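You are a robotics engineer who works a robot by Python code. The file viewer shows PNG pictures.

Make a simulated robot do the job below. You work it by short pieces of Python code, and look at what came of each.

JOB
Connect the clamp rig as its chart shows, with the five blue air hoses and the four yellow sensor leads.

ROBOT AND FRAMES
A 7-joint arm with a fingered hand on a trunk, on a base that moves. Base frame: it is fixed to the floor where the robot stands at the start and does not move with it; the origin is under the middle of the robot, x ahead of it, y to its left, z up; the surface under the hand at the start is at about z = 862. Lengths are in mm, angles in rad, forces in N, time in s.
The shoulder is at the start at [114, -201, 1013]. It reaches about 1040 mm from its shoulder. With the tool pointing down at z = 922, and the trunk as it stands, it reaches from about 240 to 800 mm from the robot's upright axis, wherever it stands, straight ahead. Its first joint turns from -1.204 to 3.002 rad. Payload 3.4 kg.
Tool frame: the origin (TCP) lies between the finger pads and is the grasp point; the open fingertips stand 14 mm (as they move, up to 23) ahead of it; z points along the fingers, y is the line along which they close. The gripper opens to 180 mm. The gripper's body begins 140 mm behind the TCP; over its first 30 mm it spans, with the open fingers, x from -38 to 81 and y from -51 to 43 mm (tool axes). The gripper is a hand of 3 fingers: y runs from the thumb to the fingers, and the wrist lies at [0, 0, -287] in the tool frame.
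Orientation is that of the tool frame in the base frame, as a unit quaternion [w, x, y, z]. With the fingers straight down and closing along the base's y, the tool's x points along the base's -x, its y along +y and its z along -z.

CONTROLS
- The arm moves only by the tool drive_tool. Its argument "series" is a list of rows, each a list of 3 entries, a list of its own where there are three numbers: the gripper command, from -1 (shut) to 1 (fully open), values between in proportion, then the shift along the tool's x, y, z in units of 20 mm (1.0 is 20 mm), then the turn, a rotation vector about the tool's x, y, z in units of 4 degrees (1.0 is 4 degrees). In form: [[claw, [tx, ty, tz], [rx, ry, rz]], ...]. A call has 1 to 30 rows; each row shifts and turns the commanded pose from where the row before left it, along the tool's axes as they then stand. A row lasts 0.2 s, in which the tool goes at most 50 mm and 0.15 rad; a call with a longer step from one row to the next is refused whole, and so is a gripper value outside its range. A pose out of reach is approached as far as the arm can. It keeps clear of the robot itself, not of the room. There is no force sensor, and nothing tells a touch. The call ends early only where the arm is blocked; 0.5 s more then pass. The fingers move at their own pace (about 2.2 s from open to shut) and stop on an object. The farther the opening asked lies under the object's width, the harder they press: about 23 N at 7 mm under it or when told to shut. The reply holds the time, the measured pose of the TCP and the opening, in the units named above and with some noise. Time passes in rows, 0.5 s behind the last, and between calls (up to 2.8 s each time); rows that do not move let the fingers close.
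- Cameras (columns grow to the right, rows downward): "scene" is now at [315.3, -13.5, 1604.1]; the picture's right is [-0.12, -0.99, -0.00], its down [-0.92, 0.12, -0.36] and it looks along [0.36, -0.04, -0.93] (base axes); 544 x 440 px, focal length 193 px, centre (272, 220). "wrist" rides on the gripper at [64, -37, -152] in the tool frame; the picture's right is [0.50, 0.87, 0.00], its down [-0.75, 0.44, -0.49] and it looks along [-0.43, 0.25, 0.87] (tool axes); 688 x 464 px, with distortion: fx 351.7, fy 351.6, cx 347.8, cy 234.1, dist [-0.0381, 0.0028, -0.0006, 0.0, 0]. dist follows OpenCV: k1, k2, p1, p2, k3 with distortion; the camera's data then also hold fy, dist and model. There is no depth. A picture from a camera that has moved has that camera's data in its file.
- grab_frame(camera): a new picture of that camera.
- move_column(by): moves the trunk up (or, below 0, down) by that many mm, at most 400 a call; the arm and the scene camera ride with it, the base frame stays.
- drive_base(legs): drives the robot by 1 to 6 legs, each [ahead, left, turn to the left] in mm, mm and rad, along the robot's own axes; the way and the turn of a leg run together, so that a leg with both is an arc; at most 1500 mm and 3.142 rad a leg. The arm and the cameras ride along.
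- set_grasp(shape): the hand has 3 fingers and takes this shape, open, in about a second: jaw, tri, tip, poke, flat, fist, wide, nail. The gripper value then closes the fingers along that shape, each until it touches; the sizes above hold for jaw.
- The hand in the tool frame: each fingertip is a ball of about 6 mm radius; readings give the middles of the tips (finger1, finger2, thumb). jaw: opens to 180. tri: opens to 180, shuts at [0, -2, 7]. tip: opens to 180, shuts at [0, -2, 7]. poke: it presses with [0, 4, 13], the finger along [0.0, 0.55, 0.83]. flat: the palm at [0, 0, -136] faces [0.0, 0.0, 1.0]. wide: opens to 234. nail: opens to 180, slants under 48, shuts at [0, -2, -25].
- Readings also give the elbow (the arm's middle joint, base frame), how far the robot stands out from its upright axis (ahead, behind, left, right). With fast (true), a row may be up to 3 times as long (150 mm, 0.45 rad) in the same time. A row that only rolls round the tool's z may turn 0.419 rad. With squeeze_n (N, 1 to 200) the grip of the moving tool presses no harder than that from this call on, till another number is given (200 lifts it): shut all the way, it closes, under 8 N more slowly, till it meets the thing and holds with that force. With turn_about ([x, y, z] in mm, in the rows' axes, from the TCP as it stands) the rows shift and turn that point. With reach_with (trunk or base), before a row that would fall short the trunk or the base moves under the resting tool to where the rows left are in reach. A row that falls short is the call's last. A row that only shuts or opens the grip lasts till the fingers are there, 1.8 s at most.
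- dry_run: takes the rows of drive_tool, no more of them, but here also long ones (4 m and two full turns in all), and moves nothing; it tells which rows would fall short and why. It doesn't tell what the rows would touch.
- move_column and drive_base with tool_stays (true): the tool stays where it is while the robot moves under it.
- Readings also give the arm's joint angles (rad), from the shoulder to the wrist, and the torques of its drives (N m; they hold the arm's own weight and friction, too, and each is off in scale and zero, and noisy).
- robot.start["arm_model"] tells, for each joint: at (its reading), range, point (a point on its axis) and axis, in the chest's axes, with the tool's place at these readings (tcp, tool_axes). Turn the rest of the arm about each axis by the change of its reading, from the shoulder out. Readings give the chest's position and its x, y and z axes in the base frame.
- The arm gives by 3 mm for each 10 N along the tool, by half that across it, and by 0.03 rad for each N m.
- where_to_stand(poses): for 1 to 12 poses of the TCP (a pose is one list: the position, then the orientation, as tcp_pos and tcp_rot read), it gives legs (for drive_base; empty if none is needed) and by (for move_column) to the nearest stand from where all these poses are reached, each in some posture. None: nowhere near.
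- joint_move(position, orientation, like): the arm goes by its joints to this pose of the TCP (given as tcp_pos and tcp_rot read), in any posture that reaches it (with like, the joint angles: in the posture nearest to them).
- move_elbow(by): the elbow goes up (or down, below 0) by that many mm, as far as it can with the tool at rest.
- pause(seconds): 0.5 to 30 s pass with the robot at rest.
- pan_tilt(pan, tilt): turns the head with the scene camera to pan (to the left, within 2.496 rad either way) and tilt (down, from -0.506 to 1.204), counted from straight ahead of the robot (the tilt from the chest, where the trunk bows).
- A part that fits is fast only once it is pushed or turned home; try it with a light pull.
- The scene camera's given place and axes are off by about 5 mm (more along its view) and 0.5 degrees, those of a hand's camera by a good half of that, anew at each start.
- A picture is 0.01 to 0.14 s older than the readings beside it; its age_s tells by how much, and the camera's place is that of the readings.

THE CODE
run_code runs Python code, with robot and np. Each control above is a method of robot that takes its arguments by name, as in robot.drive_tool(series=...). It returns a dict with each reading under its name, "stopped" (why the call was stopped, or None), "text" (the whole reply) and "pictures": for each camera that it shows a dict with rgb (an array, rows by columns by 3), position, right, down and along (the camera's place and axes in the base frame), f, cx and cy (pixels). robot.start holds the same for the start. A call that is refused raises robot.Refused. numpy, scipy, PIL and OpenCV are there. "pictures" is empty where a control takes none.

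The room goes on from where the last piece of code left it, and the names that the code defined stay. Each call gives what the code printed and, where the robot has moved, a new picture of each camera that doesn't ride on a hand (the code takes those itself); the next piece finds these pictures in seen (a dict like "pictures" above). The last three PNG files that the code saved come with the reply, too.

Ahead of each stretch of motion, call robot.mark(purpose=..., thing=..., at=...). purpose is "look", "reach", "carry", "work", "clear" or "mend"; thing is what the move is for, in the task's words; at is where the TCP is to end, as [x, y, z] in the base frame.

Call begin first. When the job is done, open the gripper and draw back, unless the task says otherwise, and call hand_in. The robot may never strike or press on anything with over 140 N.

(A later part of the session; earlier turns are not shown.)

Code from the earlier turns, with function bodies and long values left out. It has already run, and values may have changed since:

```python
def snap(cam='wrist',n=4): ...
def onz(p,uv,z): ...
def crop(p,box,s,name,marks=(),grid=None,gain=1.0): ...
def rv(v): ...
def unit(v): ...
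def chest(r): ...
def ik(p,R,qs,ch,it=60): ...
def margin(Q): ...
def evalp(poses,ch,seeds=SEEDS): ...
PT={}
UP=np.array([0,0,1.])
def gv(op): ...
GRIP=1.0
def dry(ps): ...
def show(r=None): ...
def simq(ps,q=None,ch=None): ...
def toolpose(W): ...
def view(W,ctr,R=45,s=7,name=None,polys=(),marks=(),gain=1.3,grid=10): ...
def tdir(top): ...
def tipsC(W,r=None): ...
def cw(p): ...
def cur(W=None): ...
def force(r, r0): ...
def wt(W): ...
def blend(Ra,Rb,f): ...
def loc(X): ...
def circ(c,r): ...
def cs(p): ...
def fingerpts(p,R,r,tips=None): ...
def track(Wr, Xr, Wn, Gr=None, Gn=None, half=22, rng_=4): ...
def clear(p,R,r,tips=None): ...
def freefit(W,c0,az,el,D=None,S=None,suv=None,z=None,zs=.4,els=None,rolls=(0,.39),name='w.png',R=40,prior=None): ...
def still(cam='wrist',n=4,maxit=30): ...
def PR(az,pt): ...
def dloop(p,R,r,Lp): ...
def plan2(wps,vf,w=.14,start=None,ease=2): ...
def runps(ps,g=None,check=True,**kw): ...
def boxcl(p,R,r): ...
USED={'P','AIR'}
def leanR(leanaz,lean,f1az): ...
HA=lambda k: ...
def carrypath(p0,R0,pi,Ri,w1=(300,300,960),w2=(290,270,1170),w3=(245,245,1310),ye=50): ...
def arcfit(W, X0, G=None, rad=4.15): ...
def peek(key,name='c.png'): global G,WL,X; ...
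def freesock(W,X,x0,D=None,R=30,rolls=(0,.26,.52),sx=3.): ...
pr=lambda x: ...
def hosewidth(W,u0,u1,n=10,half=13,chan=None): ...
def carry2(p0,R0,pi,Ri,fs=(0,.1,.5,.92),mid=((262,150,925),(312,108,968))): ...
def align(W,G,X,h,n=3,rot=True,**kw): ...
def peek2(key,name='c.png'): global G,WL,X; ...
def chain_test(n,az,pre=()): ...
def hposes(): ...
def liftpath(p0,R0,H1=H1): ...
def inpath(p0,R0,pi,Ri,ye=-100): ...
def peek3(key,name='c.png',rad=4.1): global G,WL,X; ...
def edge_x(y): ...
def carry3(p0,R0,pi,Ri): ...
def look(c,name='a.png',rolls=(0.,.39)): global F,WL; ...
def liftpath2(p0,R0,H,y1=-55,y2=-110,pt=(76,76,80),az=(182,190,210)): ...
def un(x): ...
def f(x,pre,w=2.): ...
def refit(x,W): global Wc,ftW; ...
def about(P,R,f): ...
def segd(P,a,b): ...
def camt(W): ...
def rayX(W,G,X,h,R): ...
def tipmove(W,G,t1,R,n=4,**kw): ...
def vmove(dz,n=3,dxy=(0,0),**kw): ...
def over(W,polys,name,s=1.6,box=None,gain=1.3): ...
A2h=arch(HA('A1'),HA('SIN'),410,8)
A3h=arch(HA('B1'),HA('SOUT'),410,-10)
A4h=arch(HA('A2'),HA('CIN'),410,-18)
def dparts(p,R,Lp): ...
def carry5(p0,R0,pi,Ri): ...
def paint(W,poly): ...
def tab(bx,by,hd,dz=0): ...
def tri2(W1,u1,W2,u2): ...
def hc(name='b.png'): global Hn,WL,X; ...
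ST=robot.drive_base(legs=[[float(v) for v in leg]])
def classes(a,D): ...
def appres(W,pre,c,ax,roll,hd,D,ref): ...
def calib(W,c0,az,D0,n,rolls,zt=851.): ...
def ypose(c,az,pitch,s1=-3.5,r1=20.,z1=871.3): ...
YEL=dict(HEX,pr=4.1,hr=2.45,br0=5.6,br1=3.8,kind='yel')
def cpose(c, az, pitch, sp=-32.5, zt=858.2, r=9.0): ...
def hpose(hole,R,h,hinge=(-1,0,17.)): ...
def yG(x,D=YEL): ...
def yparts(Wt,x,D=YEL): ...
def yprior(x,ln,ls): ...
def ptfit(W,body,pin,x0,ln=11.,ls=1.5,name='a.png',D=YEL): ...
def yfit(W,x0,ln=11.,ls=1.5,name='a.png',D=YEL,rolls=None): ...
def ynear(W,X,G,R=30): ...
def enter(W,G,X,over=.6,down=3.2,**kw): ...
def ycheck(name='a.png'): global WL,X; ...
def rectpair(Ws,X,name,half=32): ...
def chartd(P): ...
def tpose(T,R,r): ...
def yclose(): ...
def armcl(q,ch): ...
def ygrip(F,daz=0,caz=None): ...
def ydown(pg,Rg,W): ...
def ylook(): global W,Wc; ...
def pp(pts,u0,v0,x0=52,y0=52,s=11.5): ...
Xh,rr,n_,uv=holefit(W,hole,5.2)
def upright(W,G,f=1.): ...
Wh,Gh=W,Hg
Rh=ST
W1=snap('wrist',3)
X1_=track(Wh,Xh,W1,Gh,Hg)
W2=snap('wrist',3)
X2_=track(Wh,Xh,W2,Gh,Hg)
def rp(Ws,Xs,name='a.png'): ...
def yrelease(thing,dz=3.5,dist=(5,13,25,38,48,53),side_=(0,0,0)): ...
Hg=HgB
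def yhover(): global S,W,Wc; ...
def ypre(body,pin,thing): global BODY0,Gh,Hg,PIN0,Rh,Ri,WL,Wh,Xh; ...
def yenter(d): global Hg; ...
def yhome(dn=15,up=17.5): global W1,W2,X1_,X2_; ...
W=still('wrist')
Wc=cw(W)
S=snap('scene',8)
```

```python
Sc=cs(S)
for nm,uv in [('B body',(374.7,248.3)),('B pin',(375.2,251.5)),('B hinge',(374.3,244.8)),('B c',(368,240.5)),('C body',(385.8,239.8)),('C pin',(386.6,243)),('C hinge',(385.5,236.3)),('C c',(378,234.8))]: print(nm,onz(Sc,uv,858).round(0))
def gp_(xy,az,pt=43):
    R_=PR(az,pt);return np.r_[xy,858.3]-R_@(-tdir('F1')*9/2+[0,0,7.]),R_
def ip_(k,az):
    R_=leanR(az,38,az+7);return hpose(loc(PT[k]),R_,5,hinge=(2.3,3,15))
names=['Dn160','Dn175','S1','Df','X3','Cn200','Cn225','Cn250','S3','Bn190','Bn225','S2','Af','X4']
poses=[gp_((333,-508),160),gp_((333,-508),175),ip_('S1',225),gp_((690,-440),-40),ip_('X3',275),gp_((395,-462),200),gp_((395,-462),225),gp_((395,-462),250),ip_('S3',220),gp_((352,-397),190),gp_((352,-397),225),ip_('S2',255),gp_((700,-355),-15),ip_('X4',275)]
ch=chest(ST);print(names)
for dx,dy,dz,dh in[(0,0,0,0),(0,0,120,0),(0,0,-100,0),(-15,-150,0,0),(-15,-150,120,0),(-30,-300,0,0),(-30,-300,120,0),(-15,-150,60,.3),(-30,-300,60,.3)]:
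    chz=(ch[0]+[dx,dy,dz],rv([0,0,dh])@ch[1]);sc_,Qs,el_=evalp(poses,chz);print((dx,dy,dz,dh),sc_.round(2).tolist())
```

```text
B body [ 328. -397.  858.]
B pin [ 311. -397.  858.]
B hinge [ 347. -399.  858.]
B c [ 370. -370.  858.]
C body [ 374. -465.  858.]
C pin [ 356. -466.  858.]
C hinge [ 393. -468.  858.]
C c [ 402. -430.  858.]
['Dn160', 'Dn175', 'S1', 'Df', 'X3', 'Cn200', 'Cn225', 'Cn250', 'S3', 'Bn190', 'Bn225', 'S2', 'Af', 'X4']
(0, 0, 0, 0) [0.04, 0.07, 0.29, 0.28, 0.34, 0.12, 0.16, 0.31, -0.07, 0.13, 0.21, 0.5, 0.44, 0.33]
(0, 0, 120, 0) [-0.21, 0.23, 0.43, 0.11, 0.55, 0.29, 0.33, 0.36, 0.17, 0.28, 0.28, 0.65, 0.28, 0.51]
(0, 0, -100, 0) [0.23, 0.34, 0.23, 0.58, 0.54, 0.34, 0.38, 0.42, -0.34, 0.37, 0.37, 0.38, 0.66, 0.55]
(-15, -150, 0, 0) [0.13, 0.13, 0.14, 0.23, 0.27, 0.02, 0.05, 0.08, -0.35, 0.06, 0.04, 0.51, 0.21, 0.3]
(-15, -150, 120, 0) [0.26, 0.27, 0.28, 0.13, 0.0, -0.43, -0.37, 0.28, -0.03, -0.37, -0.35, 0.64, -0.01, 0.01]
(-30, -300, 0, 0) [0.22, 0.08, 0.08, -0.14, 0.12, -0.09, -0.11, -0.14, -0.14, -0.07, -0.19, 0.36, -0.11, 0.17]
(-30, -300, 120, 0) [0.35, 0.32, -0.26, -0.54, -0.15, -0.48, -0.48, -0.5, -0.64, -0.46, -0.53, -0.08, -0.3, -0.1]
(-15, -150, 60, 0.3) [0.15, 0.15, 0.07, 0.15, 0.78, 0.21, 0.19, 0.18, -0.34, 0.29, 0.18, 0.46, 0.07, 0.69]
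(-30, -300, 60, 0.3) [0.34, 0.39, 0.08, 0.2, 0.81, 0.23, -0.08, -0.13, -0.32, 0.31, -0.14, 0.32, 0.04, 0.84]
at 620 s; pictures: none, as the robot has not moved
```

```python
p,R=cur(W)
def pathD(az,pt=43):
    pg,Rg=gp_((333,-508),az,pt)
    wps=[(np.array([600,-260,1020.]),blend(R,Rg,.12)),(np.array([500,-400,1010.]),blend(R,Rg,.55)),(pg+[45,-2,75],Rg),(pg+[4,0,28],Rg),(pg+[0,0,10],Rg)]
    return plan2(wps,lambda p,f:42 if f<.8 else 16,w=.14,start=(p,R)),pg,Rg
for az in(160,170):
    ps,pg,Rg=pathD(az)
    for dz in(0,-80,100):
        Q=simq(ps,ch=(ch[0]+[0,0,dz],ch[1]));print(az,dz,len(ps),'minmargin',round(min(margin(q[0]) for q in Q),2),'err',round(max(q[1] for q in Q),1),Q[-1][0].round(2),Q[-1][2].round(0))
    print(dry(ps))
sc_,Qs,el_=evalp(poses,ch)
for n,q,e in zip(names,Qs,el_): print(n,q.round(2),e.round(0))
```

```text
160 0 25 minmargin 0.0 err 8.2 [ 1.33  1.31 -1.97  0.6  -1.31  1.94  0.72] [ 258. -403. 1215.]
160 -80 25 minmargin 0.0 err 36.6 [ 1.77  1.39 -2.22  0.73 -1.4   2.01  0.76] [ 234. -416. 1177.]
160 100 25 minmargin 0.02 err 0.0 [ 0.94  1.02 -1.81  0.09 -1.2   1.88  0.49] [ 306. -343. 1214.]
every row is in reach
fingertips at the last pose, as now bent (base frame): [[316.0, -504.0, 884.0], [340.0, -495.0, 864.0], [328.0, -526.0, 863.0]]
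170 0 24 minmargin 0.0 err 3.4 [ 1.39  1.34 -1.96  0.75 -1.44  1.91  0.69] [ 250. -407. 1225.]
170 -80 24 minmargin 0.0 err 30.8 [ 1.83  1.42 -2.21  0.87 -1.52  2.01  0.71] [ 226. -419. 1181.]
170 100 24 minmargin 0.14 err 0.0 [ 1.04  1.15 -1.83  0.45 -1.33  1.78  0.58] [ 288. -372. 1254.]
every row is in reach
fingertips at the last pose, as now bent (base frame): [[316.0, -507.0, 883.0], [338.0, -494.0, 864.0], [332.0, -526.0, 863.0]]
Dn160 [ 1.15  1.3  -1.69  0.57 -1.42  1.97  0.71] [ 256. -401. 1200.]
Dn175 [ 1.18  1.35 -1.64  0.81 -1.59  1.93  0.67] [ 242. -409. 1212.]
S1 [-0.53  0.91  0.68  2.22 -1.72  1.32  0.45] [  38. -380. 1059.]
Df [ 0.41  1.34 -0.57  1.61 -2.58  1.04 -0.83] [ 204. -415. 1172.]
X3 [-0.81  2.11 -0.03  1.35 -0.12  1.14 -1.29] [ 301. -363. 1369.]
Cn200 [ 1.43  1.27 -1.88  1.09 -1.72  1.89  0.63] [ 278. -394. 1227.]
Cn225 [-0.99  2.19  0.03  1.44 -1.41  1.34  0.58] [ 338. -341. 1351.]
Cn250 [-0.84  2.1   0.02  1.76 -1.85  1.34  0.59] [ 302. -366. 1361.]
S3 [-0.7   0.51  0.96  2.51 -1.76  1.5   0.4 ] [ -78. -289. 1006.]
Bn190 [-1.03  2.19 -0.07  1.32 -0.94  1.42  0.78] [ 339. -343. 1342.]
Bn225 [-0.94  2.19  0.04  1.68 -1.46  1.37  0.8 ] [ 333. -342. 1362.]
S2 [-0.57  1.09  0.7   1.75 -1.31  1.51 -0.38] [  69. -413. 1115.]
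Af [-0.    1.29 -0.13  1.69 -2.43  0.78 -1.3 ] [ 168. -418. 1149.]
X4 [-0.82  2.09 -0.06  1.26 -0.1   1.22 -1.35] [ 297. -368. 1362.]
at 620 s; pictures: scene
```

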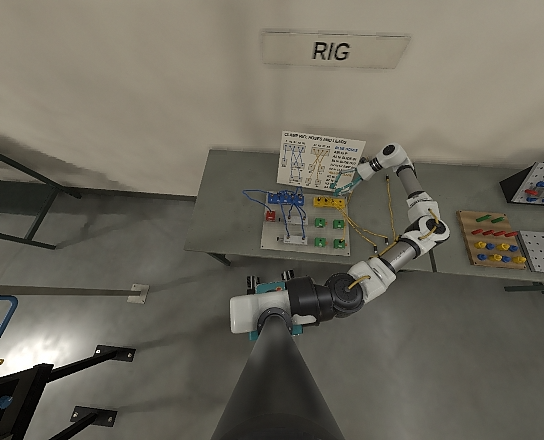

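```python
qc=np.array(ST['joint angles'])
def fam(poses,chz,seed=np.array([1.2,1.3,-1.6,1.2,-1.4,1.4,0.])):
    out=[]
    for a,Ra in poses:
        best=None
        for q7 in(-1.5,0.5):
            s=seed.copy();s[6]=q7;q,e,er,el_=ik(a,Ra,s,chz,it=50);m=margin(q) if e<1 and er<.01 else -e/500-er
            if best is None or m>best[0]: best=(m,q)
        out.append(best)
    return out
print(names)
for dx,dy,dz in[(0,0,0),(0,0,50),(0,0,80),(0,0,110),(-8,-70,80),(-8,-70,120),(-14,-120,120),(-14,-120,160)]:
    o=fam(poses,(ch[0]+[dx,dy,dz],ch[1]));print((dx,dy,dz),[round(float(m),2) for m,q in o])
    if dz==80 and dy==0:
        for n,(m,q) in zip(names,o): print('   ',n,q.round(2))
```

```text
['Dn160', 'Dn175', 'S1', 'Df', 'X3', 'Cn200', 'Cn225', 'Cn250', 'S3', 'Bn190', 'Bn225', 'S2', 'Af', 'X4']
(0, 0, 0) [0.07, 0.11, 0.29, 0.35, 0.57, 0.13, 0.16, 0.21, 0.01, 0.1, 0.1, 0.72, 0.42, 0.51]
(0, 0, 50) [0.13, 0.19, 0.34, 0.28, 0.64, 0.22, 0.26, 0.31, 0.06, 0.2, 0.21, 0.75, 0.3, 0.58]
(0, 0, 80) [0.14, 0.24, 0.38, 0.24, 0.67, 0.27, 0.31, 0.37, 0.1, 0.25, 0.26, 0.77, 0.23, 0.61]
    Dn160 [ 0.97  1.09 -1.78  0.22 -1.25  1.87  0.55]
    Dn175 [ 1.07  1.2  -1.79  0.6  -1.43  1.77  0.6 ]
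    S1 [ 0.98  1.76 -1.59  2.14 -1.47  0.36  0.41]
    Df [ 1.22  1.29 -1.72  1.47 -2.63  0.85 -0.46]
    X3 [ 1.1   1.27 -1.45  1.15 -0.87  1.33 -0.97]
    Cn200 [ 1.23  1.16 -1.84  0.93 -1.68  1.74  0.61]
    Cn225 [ 1.25  1.25 -1.83  1.31 -1.96  1.69  0.56]
    Cn250 [ 1.19  1.37 -1.78  1.66 -2.25  1.64  0.45]
    S3 [ 1.06  1.98 -1.8   2.41 -1.97  0.29  0.86]
    Bn190 [ 1.2   1.24 -1.83  1.14 -1.55  1.76  0.89]
    Bn225 [ 1.24  1.28 -1.85  1.55 -1.93  1.74  0.77]
    S2 [ 1.    1.75 -1.63  1.74 -0.71  0.85 -0.84]
    Af [ 0.91  1.36 -1.37  1.58 -2.63  0.58 -0.82]
    X4 [ 1.1   1.28 -1.46  1.05 -0.85  1.39 -1.05]
(0, 0, 110) [-0.36, 0.27, 0.42, 0.2, 0.71, 0.31, 0.37, 0.42, 0.14, 0.3, 0.32, 0.8, 0.17, 0.64]
(-8, -70, 80) [0.22, 0.24, 0.29, 0.21, 0.77, 0.24, 0.27, 0.29, -0.12, 0.25, 0.24, 0.66, 0.15, 0.71]
(-8, -70, 120) [0.26, 0.3, 0.34, 0.17, 0.81, 0.3, 0.33, 0.36, -0.03, 0.31, 0.3, 0.7, 0.07, 0.76]
(-14, -120, 120) [0.3, 0.31, 0.29, 0.18, 0.86, 0.28, 0.31, 0.32, -0.14, 0.31, 0.29, 0.64, 0.03, 0.82]
(-14, -120, 160) [0.33, 0.35, 0.35, 0.14, 0.9, 0.33, 0.36, 0.38, 0.01, 0.36, 0.34, 0.7, -0.05, 0.86]
at 620 s; pictures: none, as the robot has not moved
```

```python
THING='yellow lead X3-S1, first plug'
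LC=np.array([[356,-466,858.],[374,-465,858],[393,-468,858]])
for az in(160,165,170,175): a,Ra=gp_((333,-508),az);print(az,dloop(a,Ra,14,LC)-4.7)
robot.mark(purpose='reach',thing=THING,at=[335,-508,866])
r=robot.move_column(by=60);ST=r;show()
W=still('wrist');p,R=cur(W)
pg,Rg=gp_((333,-508),166)
wps=[(np.array([590,-280,1040.]),blend(R,Rg,.15)),(np.array([490,-410,1000.]),blend(R,Rg,.55)),(pg+[35,-2,70],blend(R,Rg,.95)),(pg+[4,0,32],Rg),(pg+[0,0,16],Rg)]
ps=plan2(wps,lambda p,f:42 if f<.8 else 16,w=.14,start=(p,R));Q=simq(ps)
print(len(ps),'minmargin',round(min(margin(q[0]) for q in Q),2),'err',round(max(q[1] for q in Q),1),Q[-1][0].round(2),min(chartd(fingerpts(a,Ra,18)) for a,Ra in ps),min(armcl(q[0],chest(ST)) for q in Q));print(dry(ps))
```

```text
160 10.3
165 7.3
170 4.3
175 2.3
t 621.5 tcp [614.1, -191.7, 1039.2] open 23.7 tips [[16.4, 8.6, 7.8], [-16.1, 8.8, 7.7], [0.0, -18.6, 7.1]] 
  q [1.066, 1.164, -1.042, 1.056, -1.103, 1.684, -0.897] tq [18.85, 10.93, 8.8, 1.15, 1.09, 0.41, -0.09] elbow [291.6, -370.9, 1249.5] stop None
23 minmargin 0.1 err 0.0 [ 1.14  1.22 -1.88  0.52 -1.32  1.85  0.63] 67.76299668227291 122.0
every row is in reach
fingertips at the last pose, as now bent (base frame): [[317.0, -505.0, 890.0], [340.0, -494.0, 871.0], [332.0, -525.0, 870.0]]
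at 622 s; pictures: scene
```

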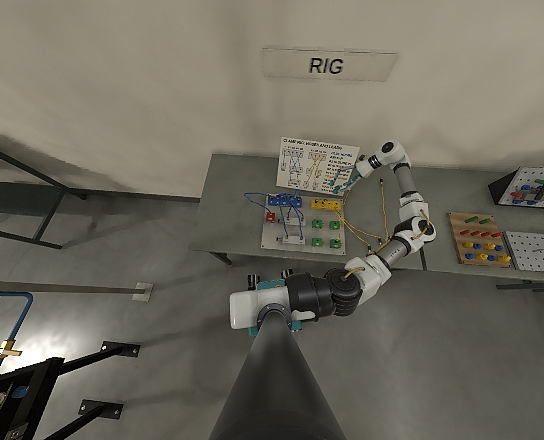

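```python
runps(ps,gv(15),squeeze_n=12)
W=still('wrist');Wc=cw(W);print(tipsC(W).round(1))
over(Wc,[],'b.png',s=2)
F=freefit(W,[303,-506,858.2],174,0,D=YEL,z=858.2,els=1.0)
```

```text
t 627.1 tcp [335.1, -509.4, 884.0] open 15.5 tips [[12.1, 7.0, 6.9], [-12.2, 6.8, 7.3], [-0.4, -14.5, 7.3]] 
  q [0.892, 1.244, -1.319, 0.569, -1.628, 1.941, 0.674] tq [12.34, 17.08, 5.41, -2.17, 0.53, 0.72, -0.1] elbow [254.5, -390.9, 1232.7] stop None
  rows 22 err [ 0.11 -0.9   1.63] [ 0.09 -0.21 -0.03]
[[ 321.4 -504.7  887.3]
 [ 338.1 -496.6  871.6]
 [ 332.4 -520.2  871.3]]
  fit [302.4, -503.55, 858.19, 173.55, -0.66, -0.32, -0.02, -0.03] 0.0475
  fit [302.4, -503.52, 858.17, 173.5, -0.7, 0.12, -0.02, -0.03] 0.0488
at 627 s; pictures: scene, b.png, w.png
```

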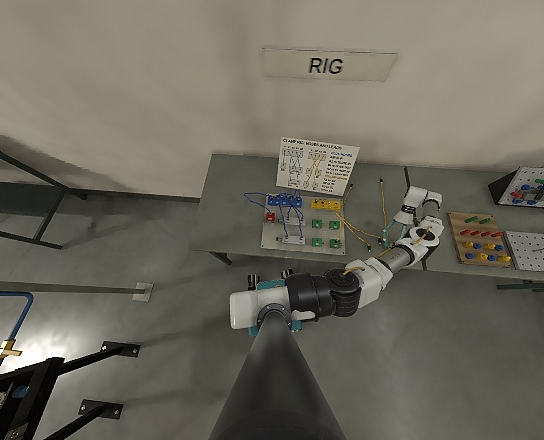

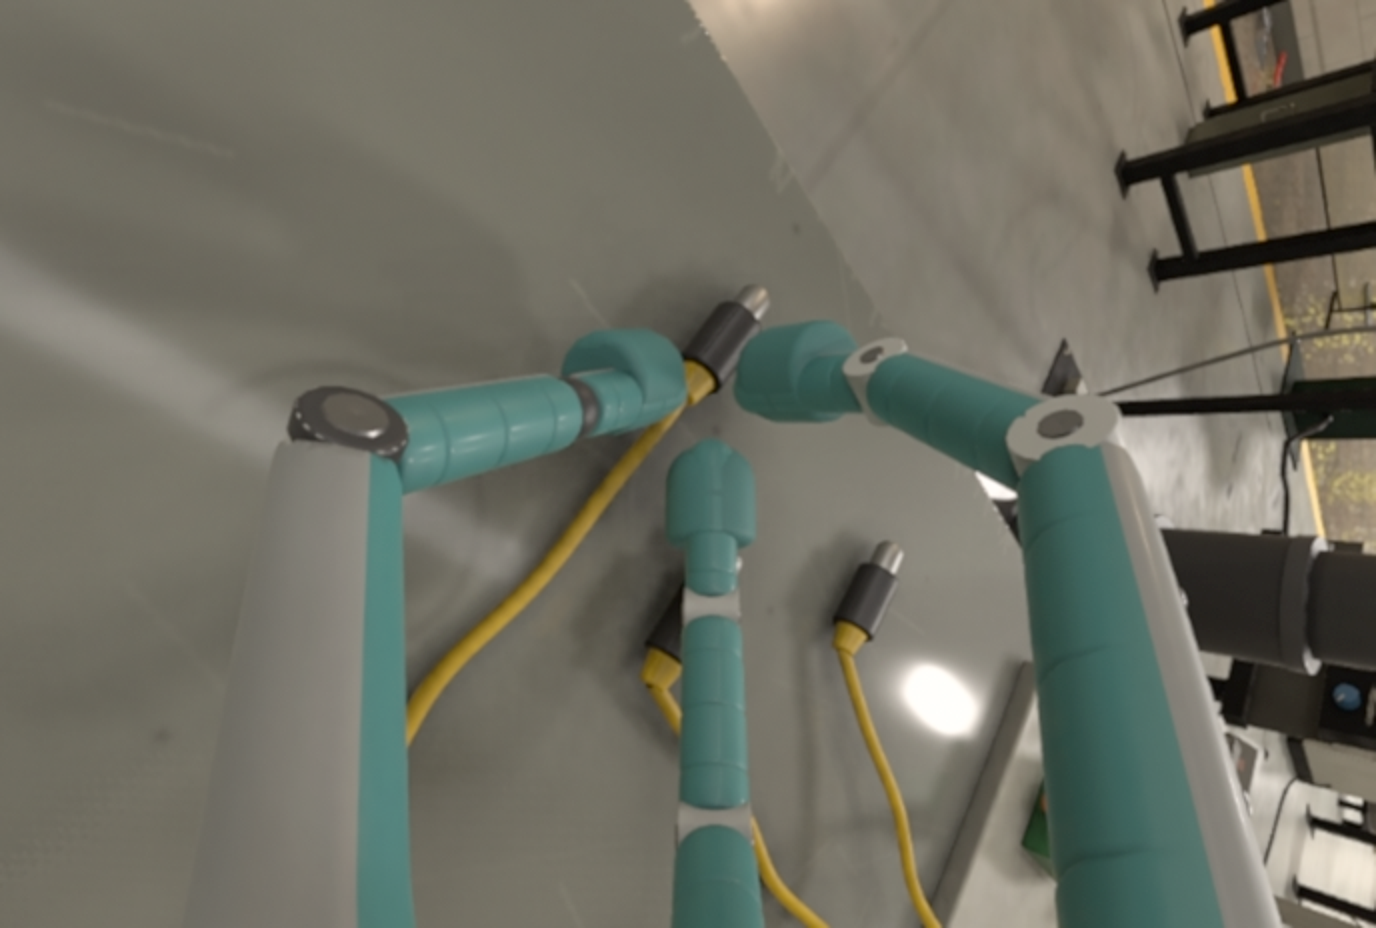

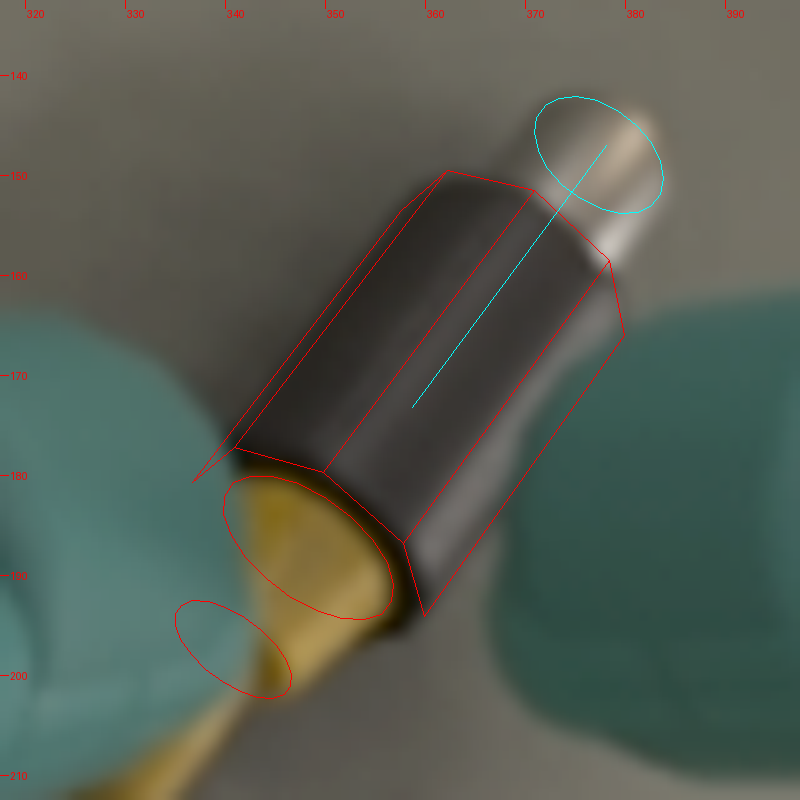

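```python
FBn=freefit(W,onz(Wc,(433,301),858.2),178,0,D=YEL,z=858.2,els=1.0,name='a.png',R=35)
for nm,uv,z in[('B h',(422,326),858),('B1',(429,355),856),('B2',(447,400),856),('C h',(328,342),858),('C1',(338,362),857),('C2',(380,430),855),('C tip',(367,282),858)]: print(nm,onz(Wc,uv,z).round(1))
pg,Rg=ygrip(F,-6.5)
W=ydown(pg,Rg,W);Wc=cw(W)
crop(W,(290,140,430,260),7,None,gain=1.5,grid=10,marks=[(357,200)]).save('b.png')
```

```text
fit [329.41, -398.44, 858.19, 174.86, -0.22, 0.27, 1.02, -0.04] 0.0442
  fit [329.41, -398.44, 858.19, 174.86, -0.22, 0.27, 1.02, -0.04] 0.0442
B h [ 349.3 -397.8  858. ]
B1 [ 362.2 -375.3  856. ]
B2 [ 382.  -332.8  856. ]
C h [ 391.5 -466.4  858. ]
C1 [ 397.9 -452.4  857. ]
C2 [ 421.1 -391.9  855. ]
C tip [ 350.3 -460.7  858. ]
t 628.1 tcp [334.6, -507.5, 867.1] open 15.5 tips [[12.1, 7.0, 6.9], [-12.2, 6.8, 7.3], [-0.4, -14.5, 7.3]] 
  q [0.876, 1.216, -1.325, 0.541, -1.632, 1.92, 0.653] tq [12.74, 16.46, 4.77, -2.39, 0.49, 0.68, -0.1] elbow [260.4, -383.5, 1222.8] stop None
  rows 4 err [-0.1  -0.06 -0.47] [ 0.05  0.13 -0.13]
[[ 320.3 -505.2  873.1]
 [ 336.8 -496.7  857.4]
 [ 331.5 -520.5  857. ]]
at 628 s; pictures: scene, a.png, b.png
```

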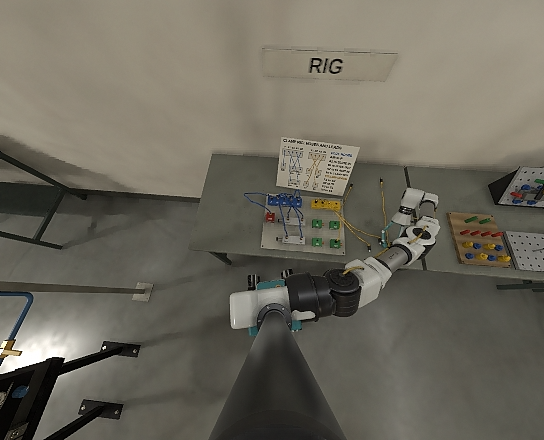

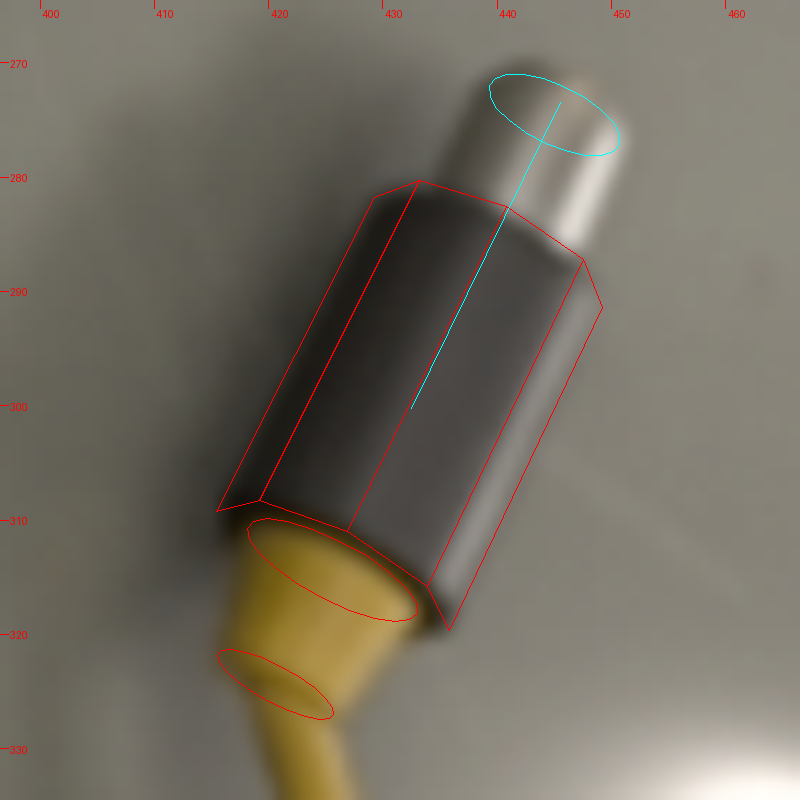

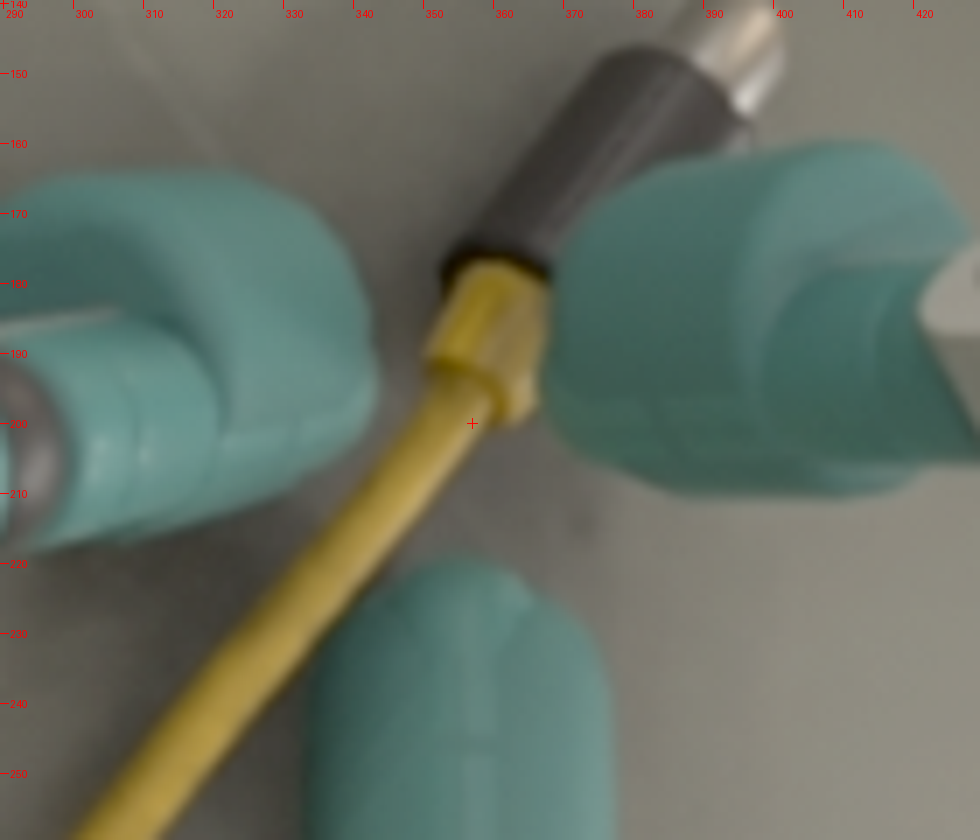

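```python
yclose()
robot.mark(purpose='carry',thing='yellow lead X3-S1, plug to S1',at=(loc(PT['S1'])+[-6,-6,55]).tolist())
vmove(16,3,dxy=(0,1))
HgC=Hg
ylook()
```

```text
t 629.2 tcp [336.3, -508.2, 866.5] open 0.0 tips [[9.0, 4.6, 7.3], [-5.3, 5.5, 7.7], [0.2, -7.2, 9.3]] 
  q [0.874, 1.211, -1.325, 0.532, -1.634, 1.916, 0.651] tq [12.72, 16.84, 4.76, -2.3, 0.5, 0.66, -0.11] elbow [260.8, -382.8, 1223.1] stop None
t 630.4 tcp [333.3, -508.1, 881.9] open 0.0 tips [[3.8, 2.1, 5.9], [-5.2, 6.4, 8.2], [-0.1, -4.4, 8.0]] 
  q [0.888, 1.251, -1.321, 0.599, -1.635, 1.936, 0.672] tq [13.31, 16.86, 5.25, -2.8, 0.41, 0.9, -0.17] elbow [252.9, -391.0, 1232.1] stop None
[[ 326.6 -506.7  880.8]
 [ 330.5 -499.1  875.1]
 [ 328.7 -510.9  874.5]]
at 631 s; pictures: scene, a.png
```

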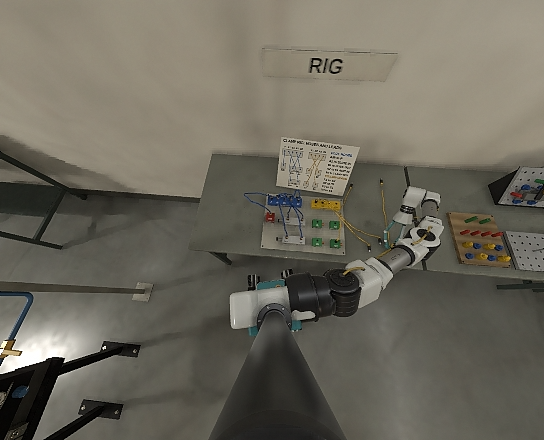

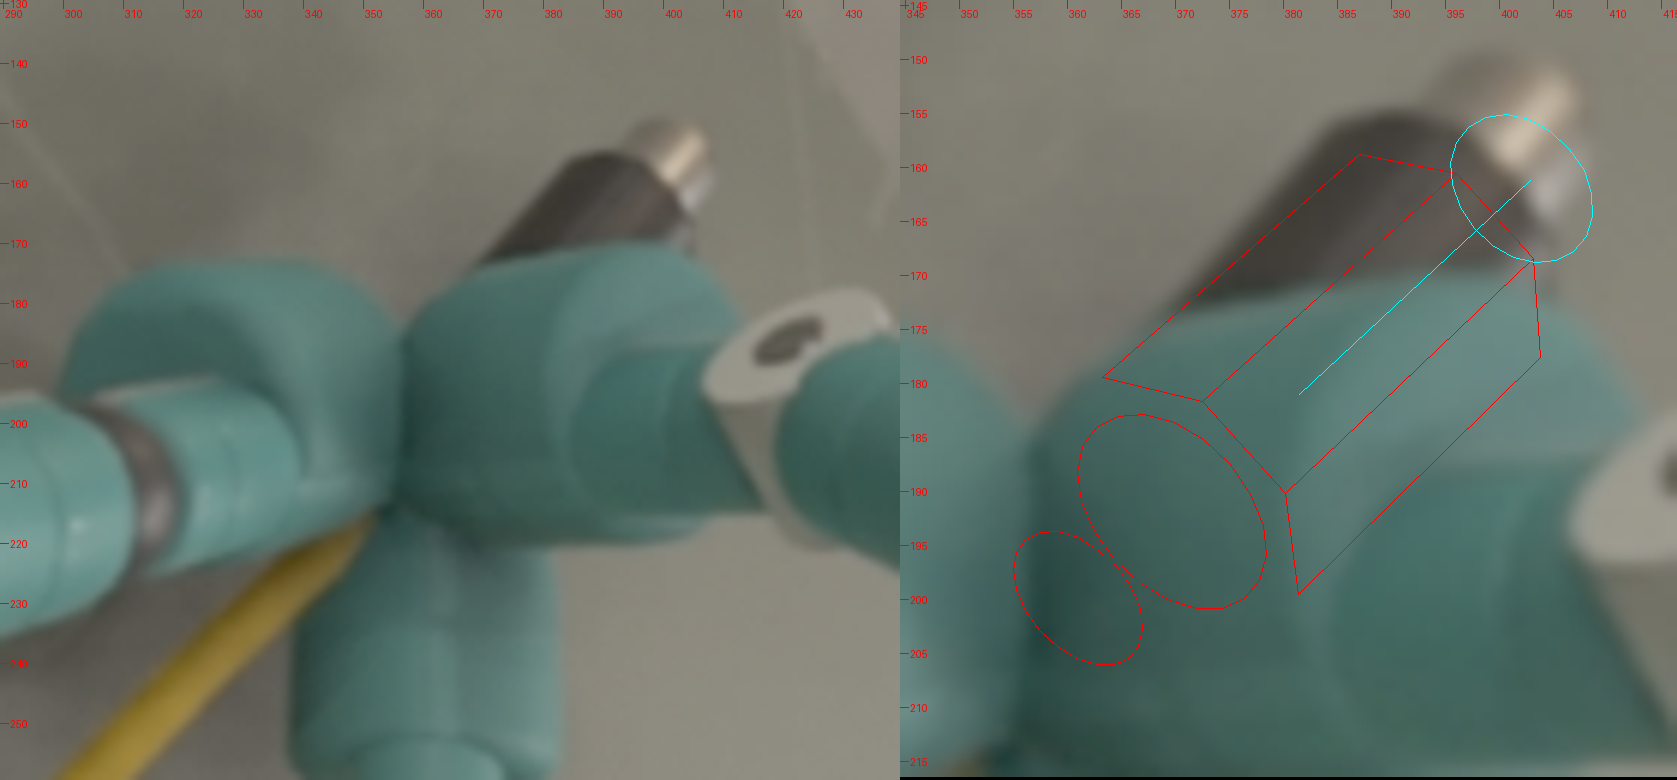

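```python
key='S1';hole=loc(PT[key])
def Rfor(az,G):
    R_=leanR(az,38,az);ax=R_@G['ax'];v=np.cross(ax,-UP);return rv(unit(v)*np.arcsin(np.linalg.norm(v)))@R_
p,R=cur(W)
for az in(225,240):
    Ri=Rfor(az,HgC);ph=hole+[0,0,20]-Ri@HgC['tip']
    wps=[(p+[4,2,45],blend(R,Ri,.08)),(np.array([385,-440,1010.]),blend(R,Ri,.35)),(np.array([440,-300,1055.]),blend(R,Ri,.75)),(np.array([468,-165,1040.]),Ri),(ph+[-1,-4,35],Ri),(ph,Ri)]
    ps=plan2(wps,lambda p,f:20 if f<.1 else(42 if f<.8 else 18),w=.12,start=(p,R));Q=simq(ps)
    print(az,len(ps),Ri[:,2],dry(ps))
    for (a,Ra),(q,e,el_) in list(zip(ps,Q))[::3]+[(ps[-1],Q[-1])]: print('  ',a.round(0),q.round(2),round(e,1),clear(a,Ra,7),el_.round(0),(a+Ra@HgC['tip']).round(0))
    print([dloop(ph-[0,0,32],Ri,7,L) for L in(A2h,A3h,A4h)])
```

```text
225 23 [ 0.5   0.4  -0.77] every row is in reach
fingertips at the last pose, as now bent (base frame): [[472.0, -122.0, 961.0], [471.0, -112.0, 963.0], [479.0, -120.0, 964.0]]
   [ 334. -508.  882.] [ 0.93  1.22 -1.4   0.54 -1.61  1.93  0.64] 0.0 {'table': 16.9} [ 261. -390. 1228.] [ 280. -491.  871.]
   [ 340. -501.  919.] [ 1.07  1.4  -1.51  0.84 -1.52  1.87  0.7 ] 0.0 {} [ 218. -418. 1275.] [ 287. -487.  903.]
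   [ 370. -460.  982.] [ 1.17  1.62 -1.41  1.26 -1.48  1.78  0.73] 0.0 {} [ 146. -440. 1321.] [ 322. -453.  952.]
   [ 400. -401. 1021.] [ 1.15  1.78 -1.31  1.58 -1.38  1.58  0.7 ] 0.0 {} [  91. -444. 1349.] [ 362. -398.  978.]
   [ 427. -331. 1043.] [ 1.18  1.91 -1.33  1.84 -1.29  1.28  0.6 ] 0.0 {} [  44. -440. 1367.] [ 403. -330.  991.]
   [ 451. -245. 1049.] [ 1.24  1.99 -1.45  2.07 -1.27  0.93  0.48] 0.0 {} [  15. -435. 1366.] [ 443. -243.  992.]
   [ 469. -142. 1018.] [ 1.2   1.91 -1.58  2.24 -1.48  0.54  0.55] 0.0 {} [  44. -441. 1356.] [ 473. -137.  961.]
   [ 470. -124.  976.] [ 1.11  1.82 -1.59  2.23 -1.66  0.44  0.72] 0.0 {} [  78. -444. 1348.] [ 475. -119.  919.]
   [ 470. -123.  970.] [ 1.09  1.81 -1.59  2.22 -1.68  0.43  0.73] 0.0 {} [  82. -444. 1348.] [ 475. -118.  913.]
[81.0, 166.0, 76.0]
240 24 [ 0.38  0.51 -0.77] every row is in reach
fingertips at the last pose, as now bent (base frame): [[473.0, -123.0, 961.0], [470.0, -114.0, 962.0], [480.0, -119.0, 964.0]]
   [ 334. -508.  882.] [ 0.93  1.22 -1.4   0.54 -1.61  1.93  0.64] 0.0 {'table': 16.9} [ 261. -390. 1228.] [ 280. -491.  871.]
   [ 340. -501.  919.] [ 1.07  1.39 -1.52  0.83 -1.52  1.88  0.68] 0.0 {} [ 220. -417. 1274.] [ 287. -487.  903.]
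   [ 368. -464.  979.] [ 1.18  1.6  -1.43  1.22 -1.48  1.81  0.65] 0.0 {} [ 155. -438. 1317.] [ 318. -457.  951.]
   [ 396. -409. 1017.] [ 1.16  1.74 -1.33  1.5  -1.37  1.65  0.57] 0.0 {} [ 106. -444. 1342.] [ 355. -408.  977.]
   [ 421. -346. 1039.] [ 1.16  1.85 -1.32  1.72 -1.25  1.4   0.42] 0.0 {} [  65. -442. 1360.] [ 393. -347.  989.]
   [ 445. -271. 1049.] [ 1.21  1.93 -1.41  1.91 -1.15  1.11  0.22] 0.0 {} [  37. -439. 1364.] [ 431. -271.  994.]
   [ 466. -171. 1036.] [ 1.25  1.91 -1.59  2.08 -1.09  0.75 -0.01] 0.0 {} [  40. -441. 1352.] [ 467. -166.  979.]
   [ 471. -127.  987.] [ 1.15  1.81 -1.65  2.11 -1.17  0.54  0.01] 0.0 {} [  78. -444. 1343.] [ 474. -121.  930.]
   [ 472. -124.  970.] [ 1.1   1.78 -1.65  2.1  -1.17  0.49 -0.01] 0.0 {} [  89. -444. 1341.] [ 475. -118.  913.]
[94.0, 176.0, 78.0]
at 631 s; pictures: scene
```

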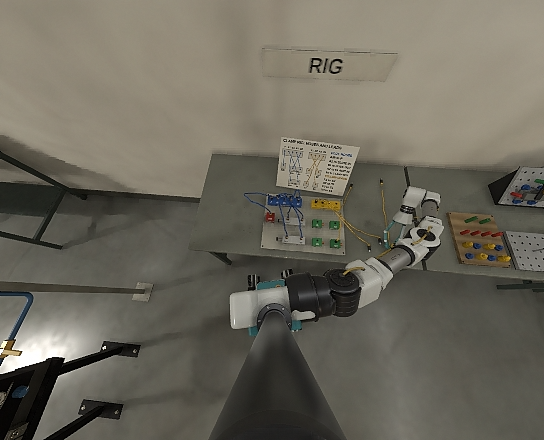

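```python
Hg=HgC;Ri=Rfor(225,Hg);ph=hole+[0,0,20]-Ri@Hg['tip']
wps=[(p+[4,2,45],blend(R,Ri,.08)),(np.array([385,-440,1010.]),blend(R,Ri,.35)),(np.array([440,-300,1055.]),blend(R,Ri,.75)),(np.array([468,-165,1040.]),Ri),(ph+[-1,-4,35],Ri),(ph,Ri)]
ps=plan2(wps,lambda p,f:20 if f<.1 else(38 if f<.8 else 18),w=.12,start=(p,R))
runps(ps,[GRIP]*3+[-1]*(len(ps)-4),squeeze_n=12)
def yhover():
    global W,Wc,S
    still('wrist');W=snap('wrist',5);Wc=cw(W);S=snap('scene',8)
    over(Wc,[(circ(hole,5.2),'red')],'b.png',s=2)
    crop(S,(295,155,405,270),9,None,gain=1.4,grid=5).save('s.png')
    view(wt(W),(376,177),36,11.5,'a.png',gain=1.6,grid=5)
yhover()
```

```text
t 636.2 tcp [472.3, -122.6, 968.8] open 0.0 tips [[2.2, 4.5, 5.5], [-5.2, 6.4, 8.2], [-0.1, -4.4, 8.0]] 
  q [1.185, 1.796, -1.686, 2.225, -1.742, 0.445, 0.782] tq [5.23, 6.86, 8.23, 1.0, 0.62, -0.24, -0.1] elbow [84.3, -437.6, 1348.6] stop None
  rows 22 err [ 2.14  0.53 -1.28] [-0.18  0.1  -0.31]
at 636 s; pictures: scene, b.png, s.png, a.png
```

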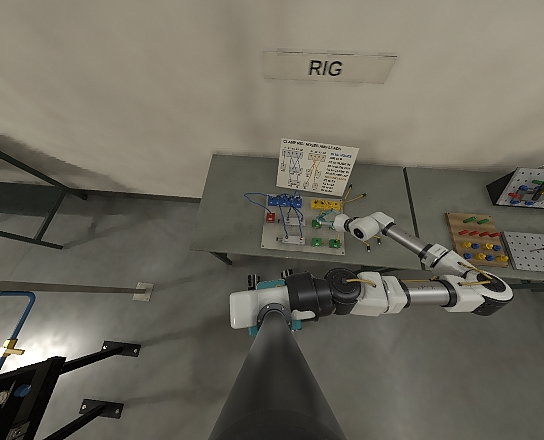

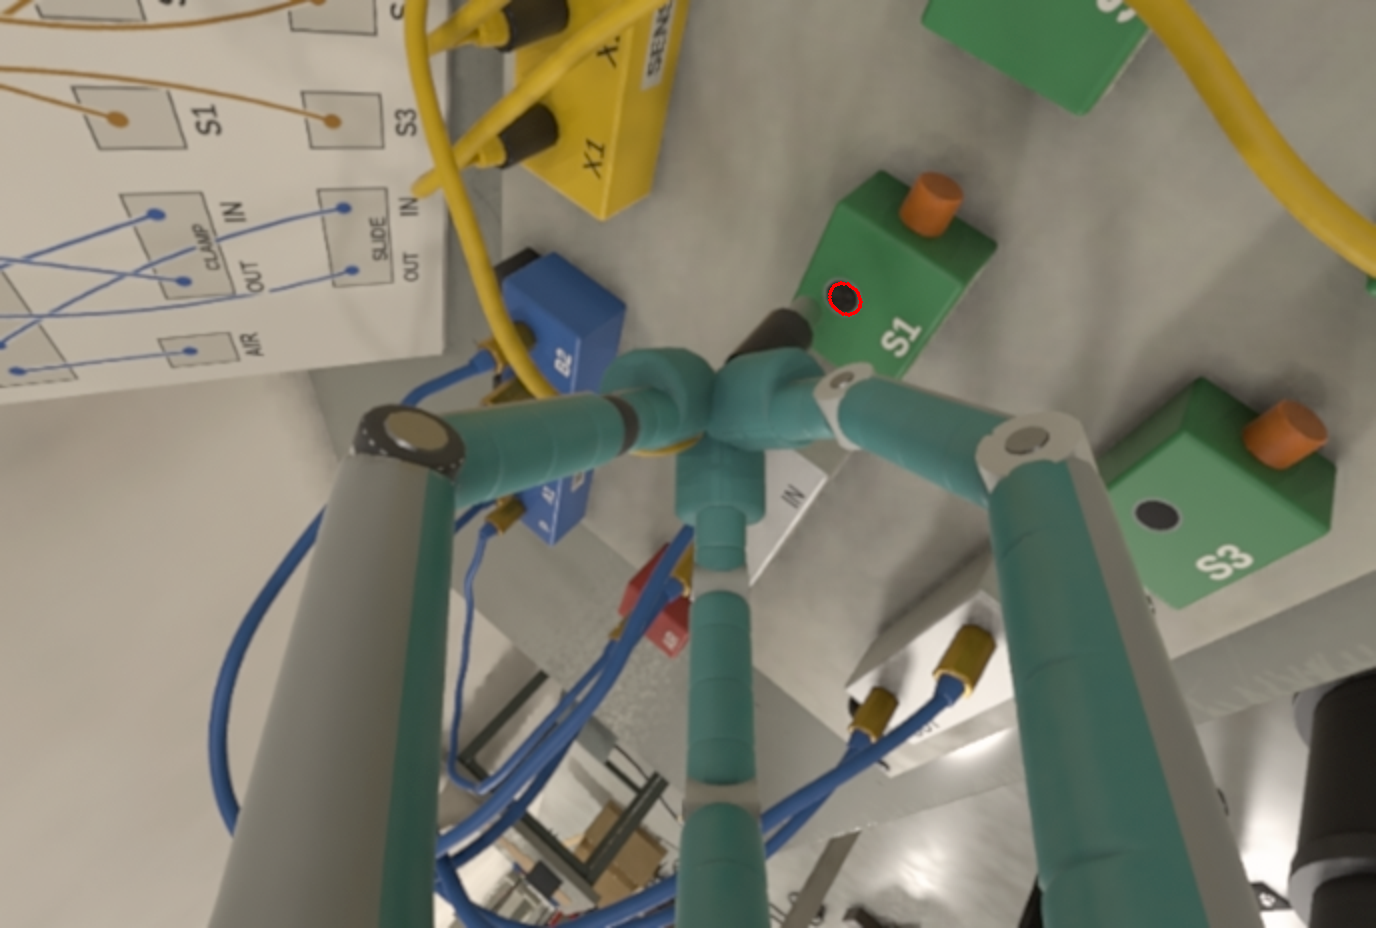

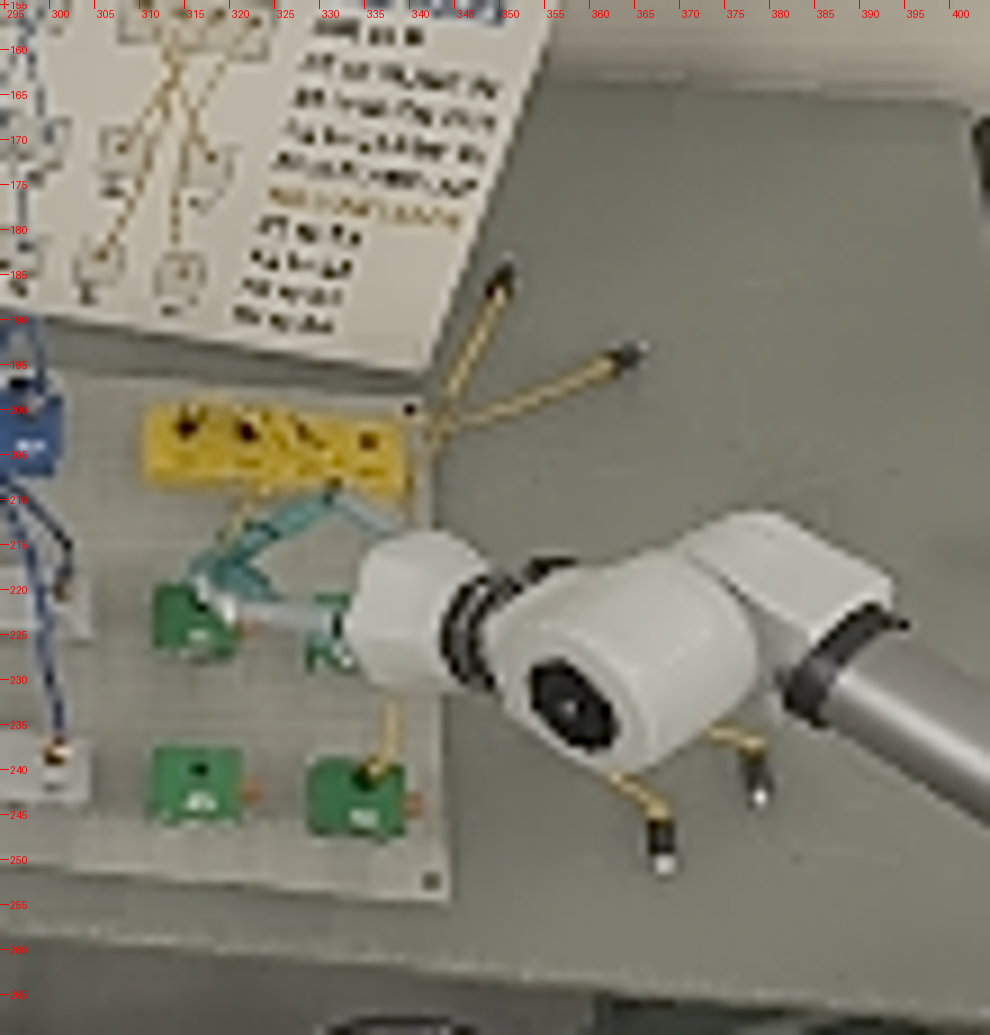

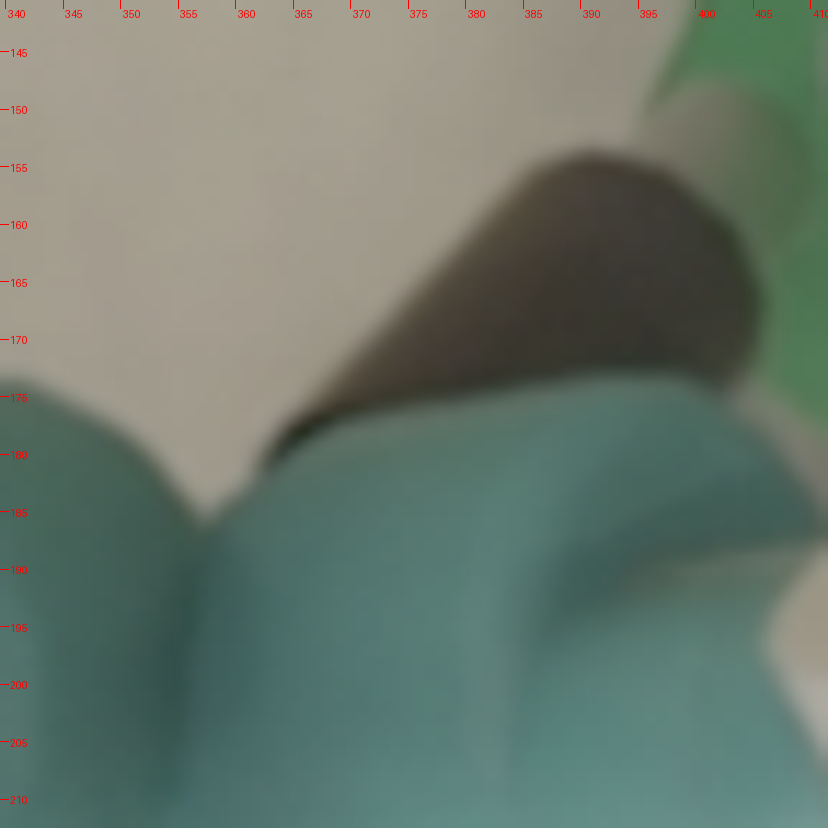

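```python
ypre([(275,440),(320,392),(380,328),(440,262),(490,205),(530,167),(590,148),(650,162),(700,190),(742,235),(764,300),(755,360)],[(650,112),(680,88),(715,79),(760,93),(795,125),(813,165),(808,210),(780,245)],'yellow lead X3-S1, push the plug into S1')
```

```text
[ 475.85 -118.39  893.21] 5.110180254829676 36 [ 1.1  -0.12  0.  ]
fit [ 3.67  4.03 14.04  0.76  0.42  0.06] 2.56 axis [0.57 0.31 0.76] base axis [ 0.05 -0.1  -0.99] tip [ 478.85 -122.51  910.3 ]
[ 0.46  0.46 -0.76]
t 637.5 tcp [467.6, -130.2, 959.6] open 0.0 tips [[2.2, 4.5, 5.5], [-4.1, 6.1, 7.6], [-0.1, -4.4, 8.0]] 
  q [1.159, 1.808, -1.772, 2.143, -1.368, 0.356, 0.401] tq [4.89, 8.07, 7.59, 1.7, 0.55, -0.32, -0.11] elbow [79.3, -437.6, 1351.6] stop None
track [-1.75 -1.25  0.  ] F [0. 0. 0.]
tip-hole [-2.05 -7.72  8.62] axis [ 0.01 -0.01 -1.  ]
at 639 s; pictures: scene, b.png, a.png
```

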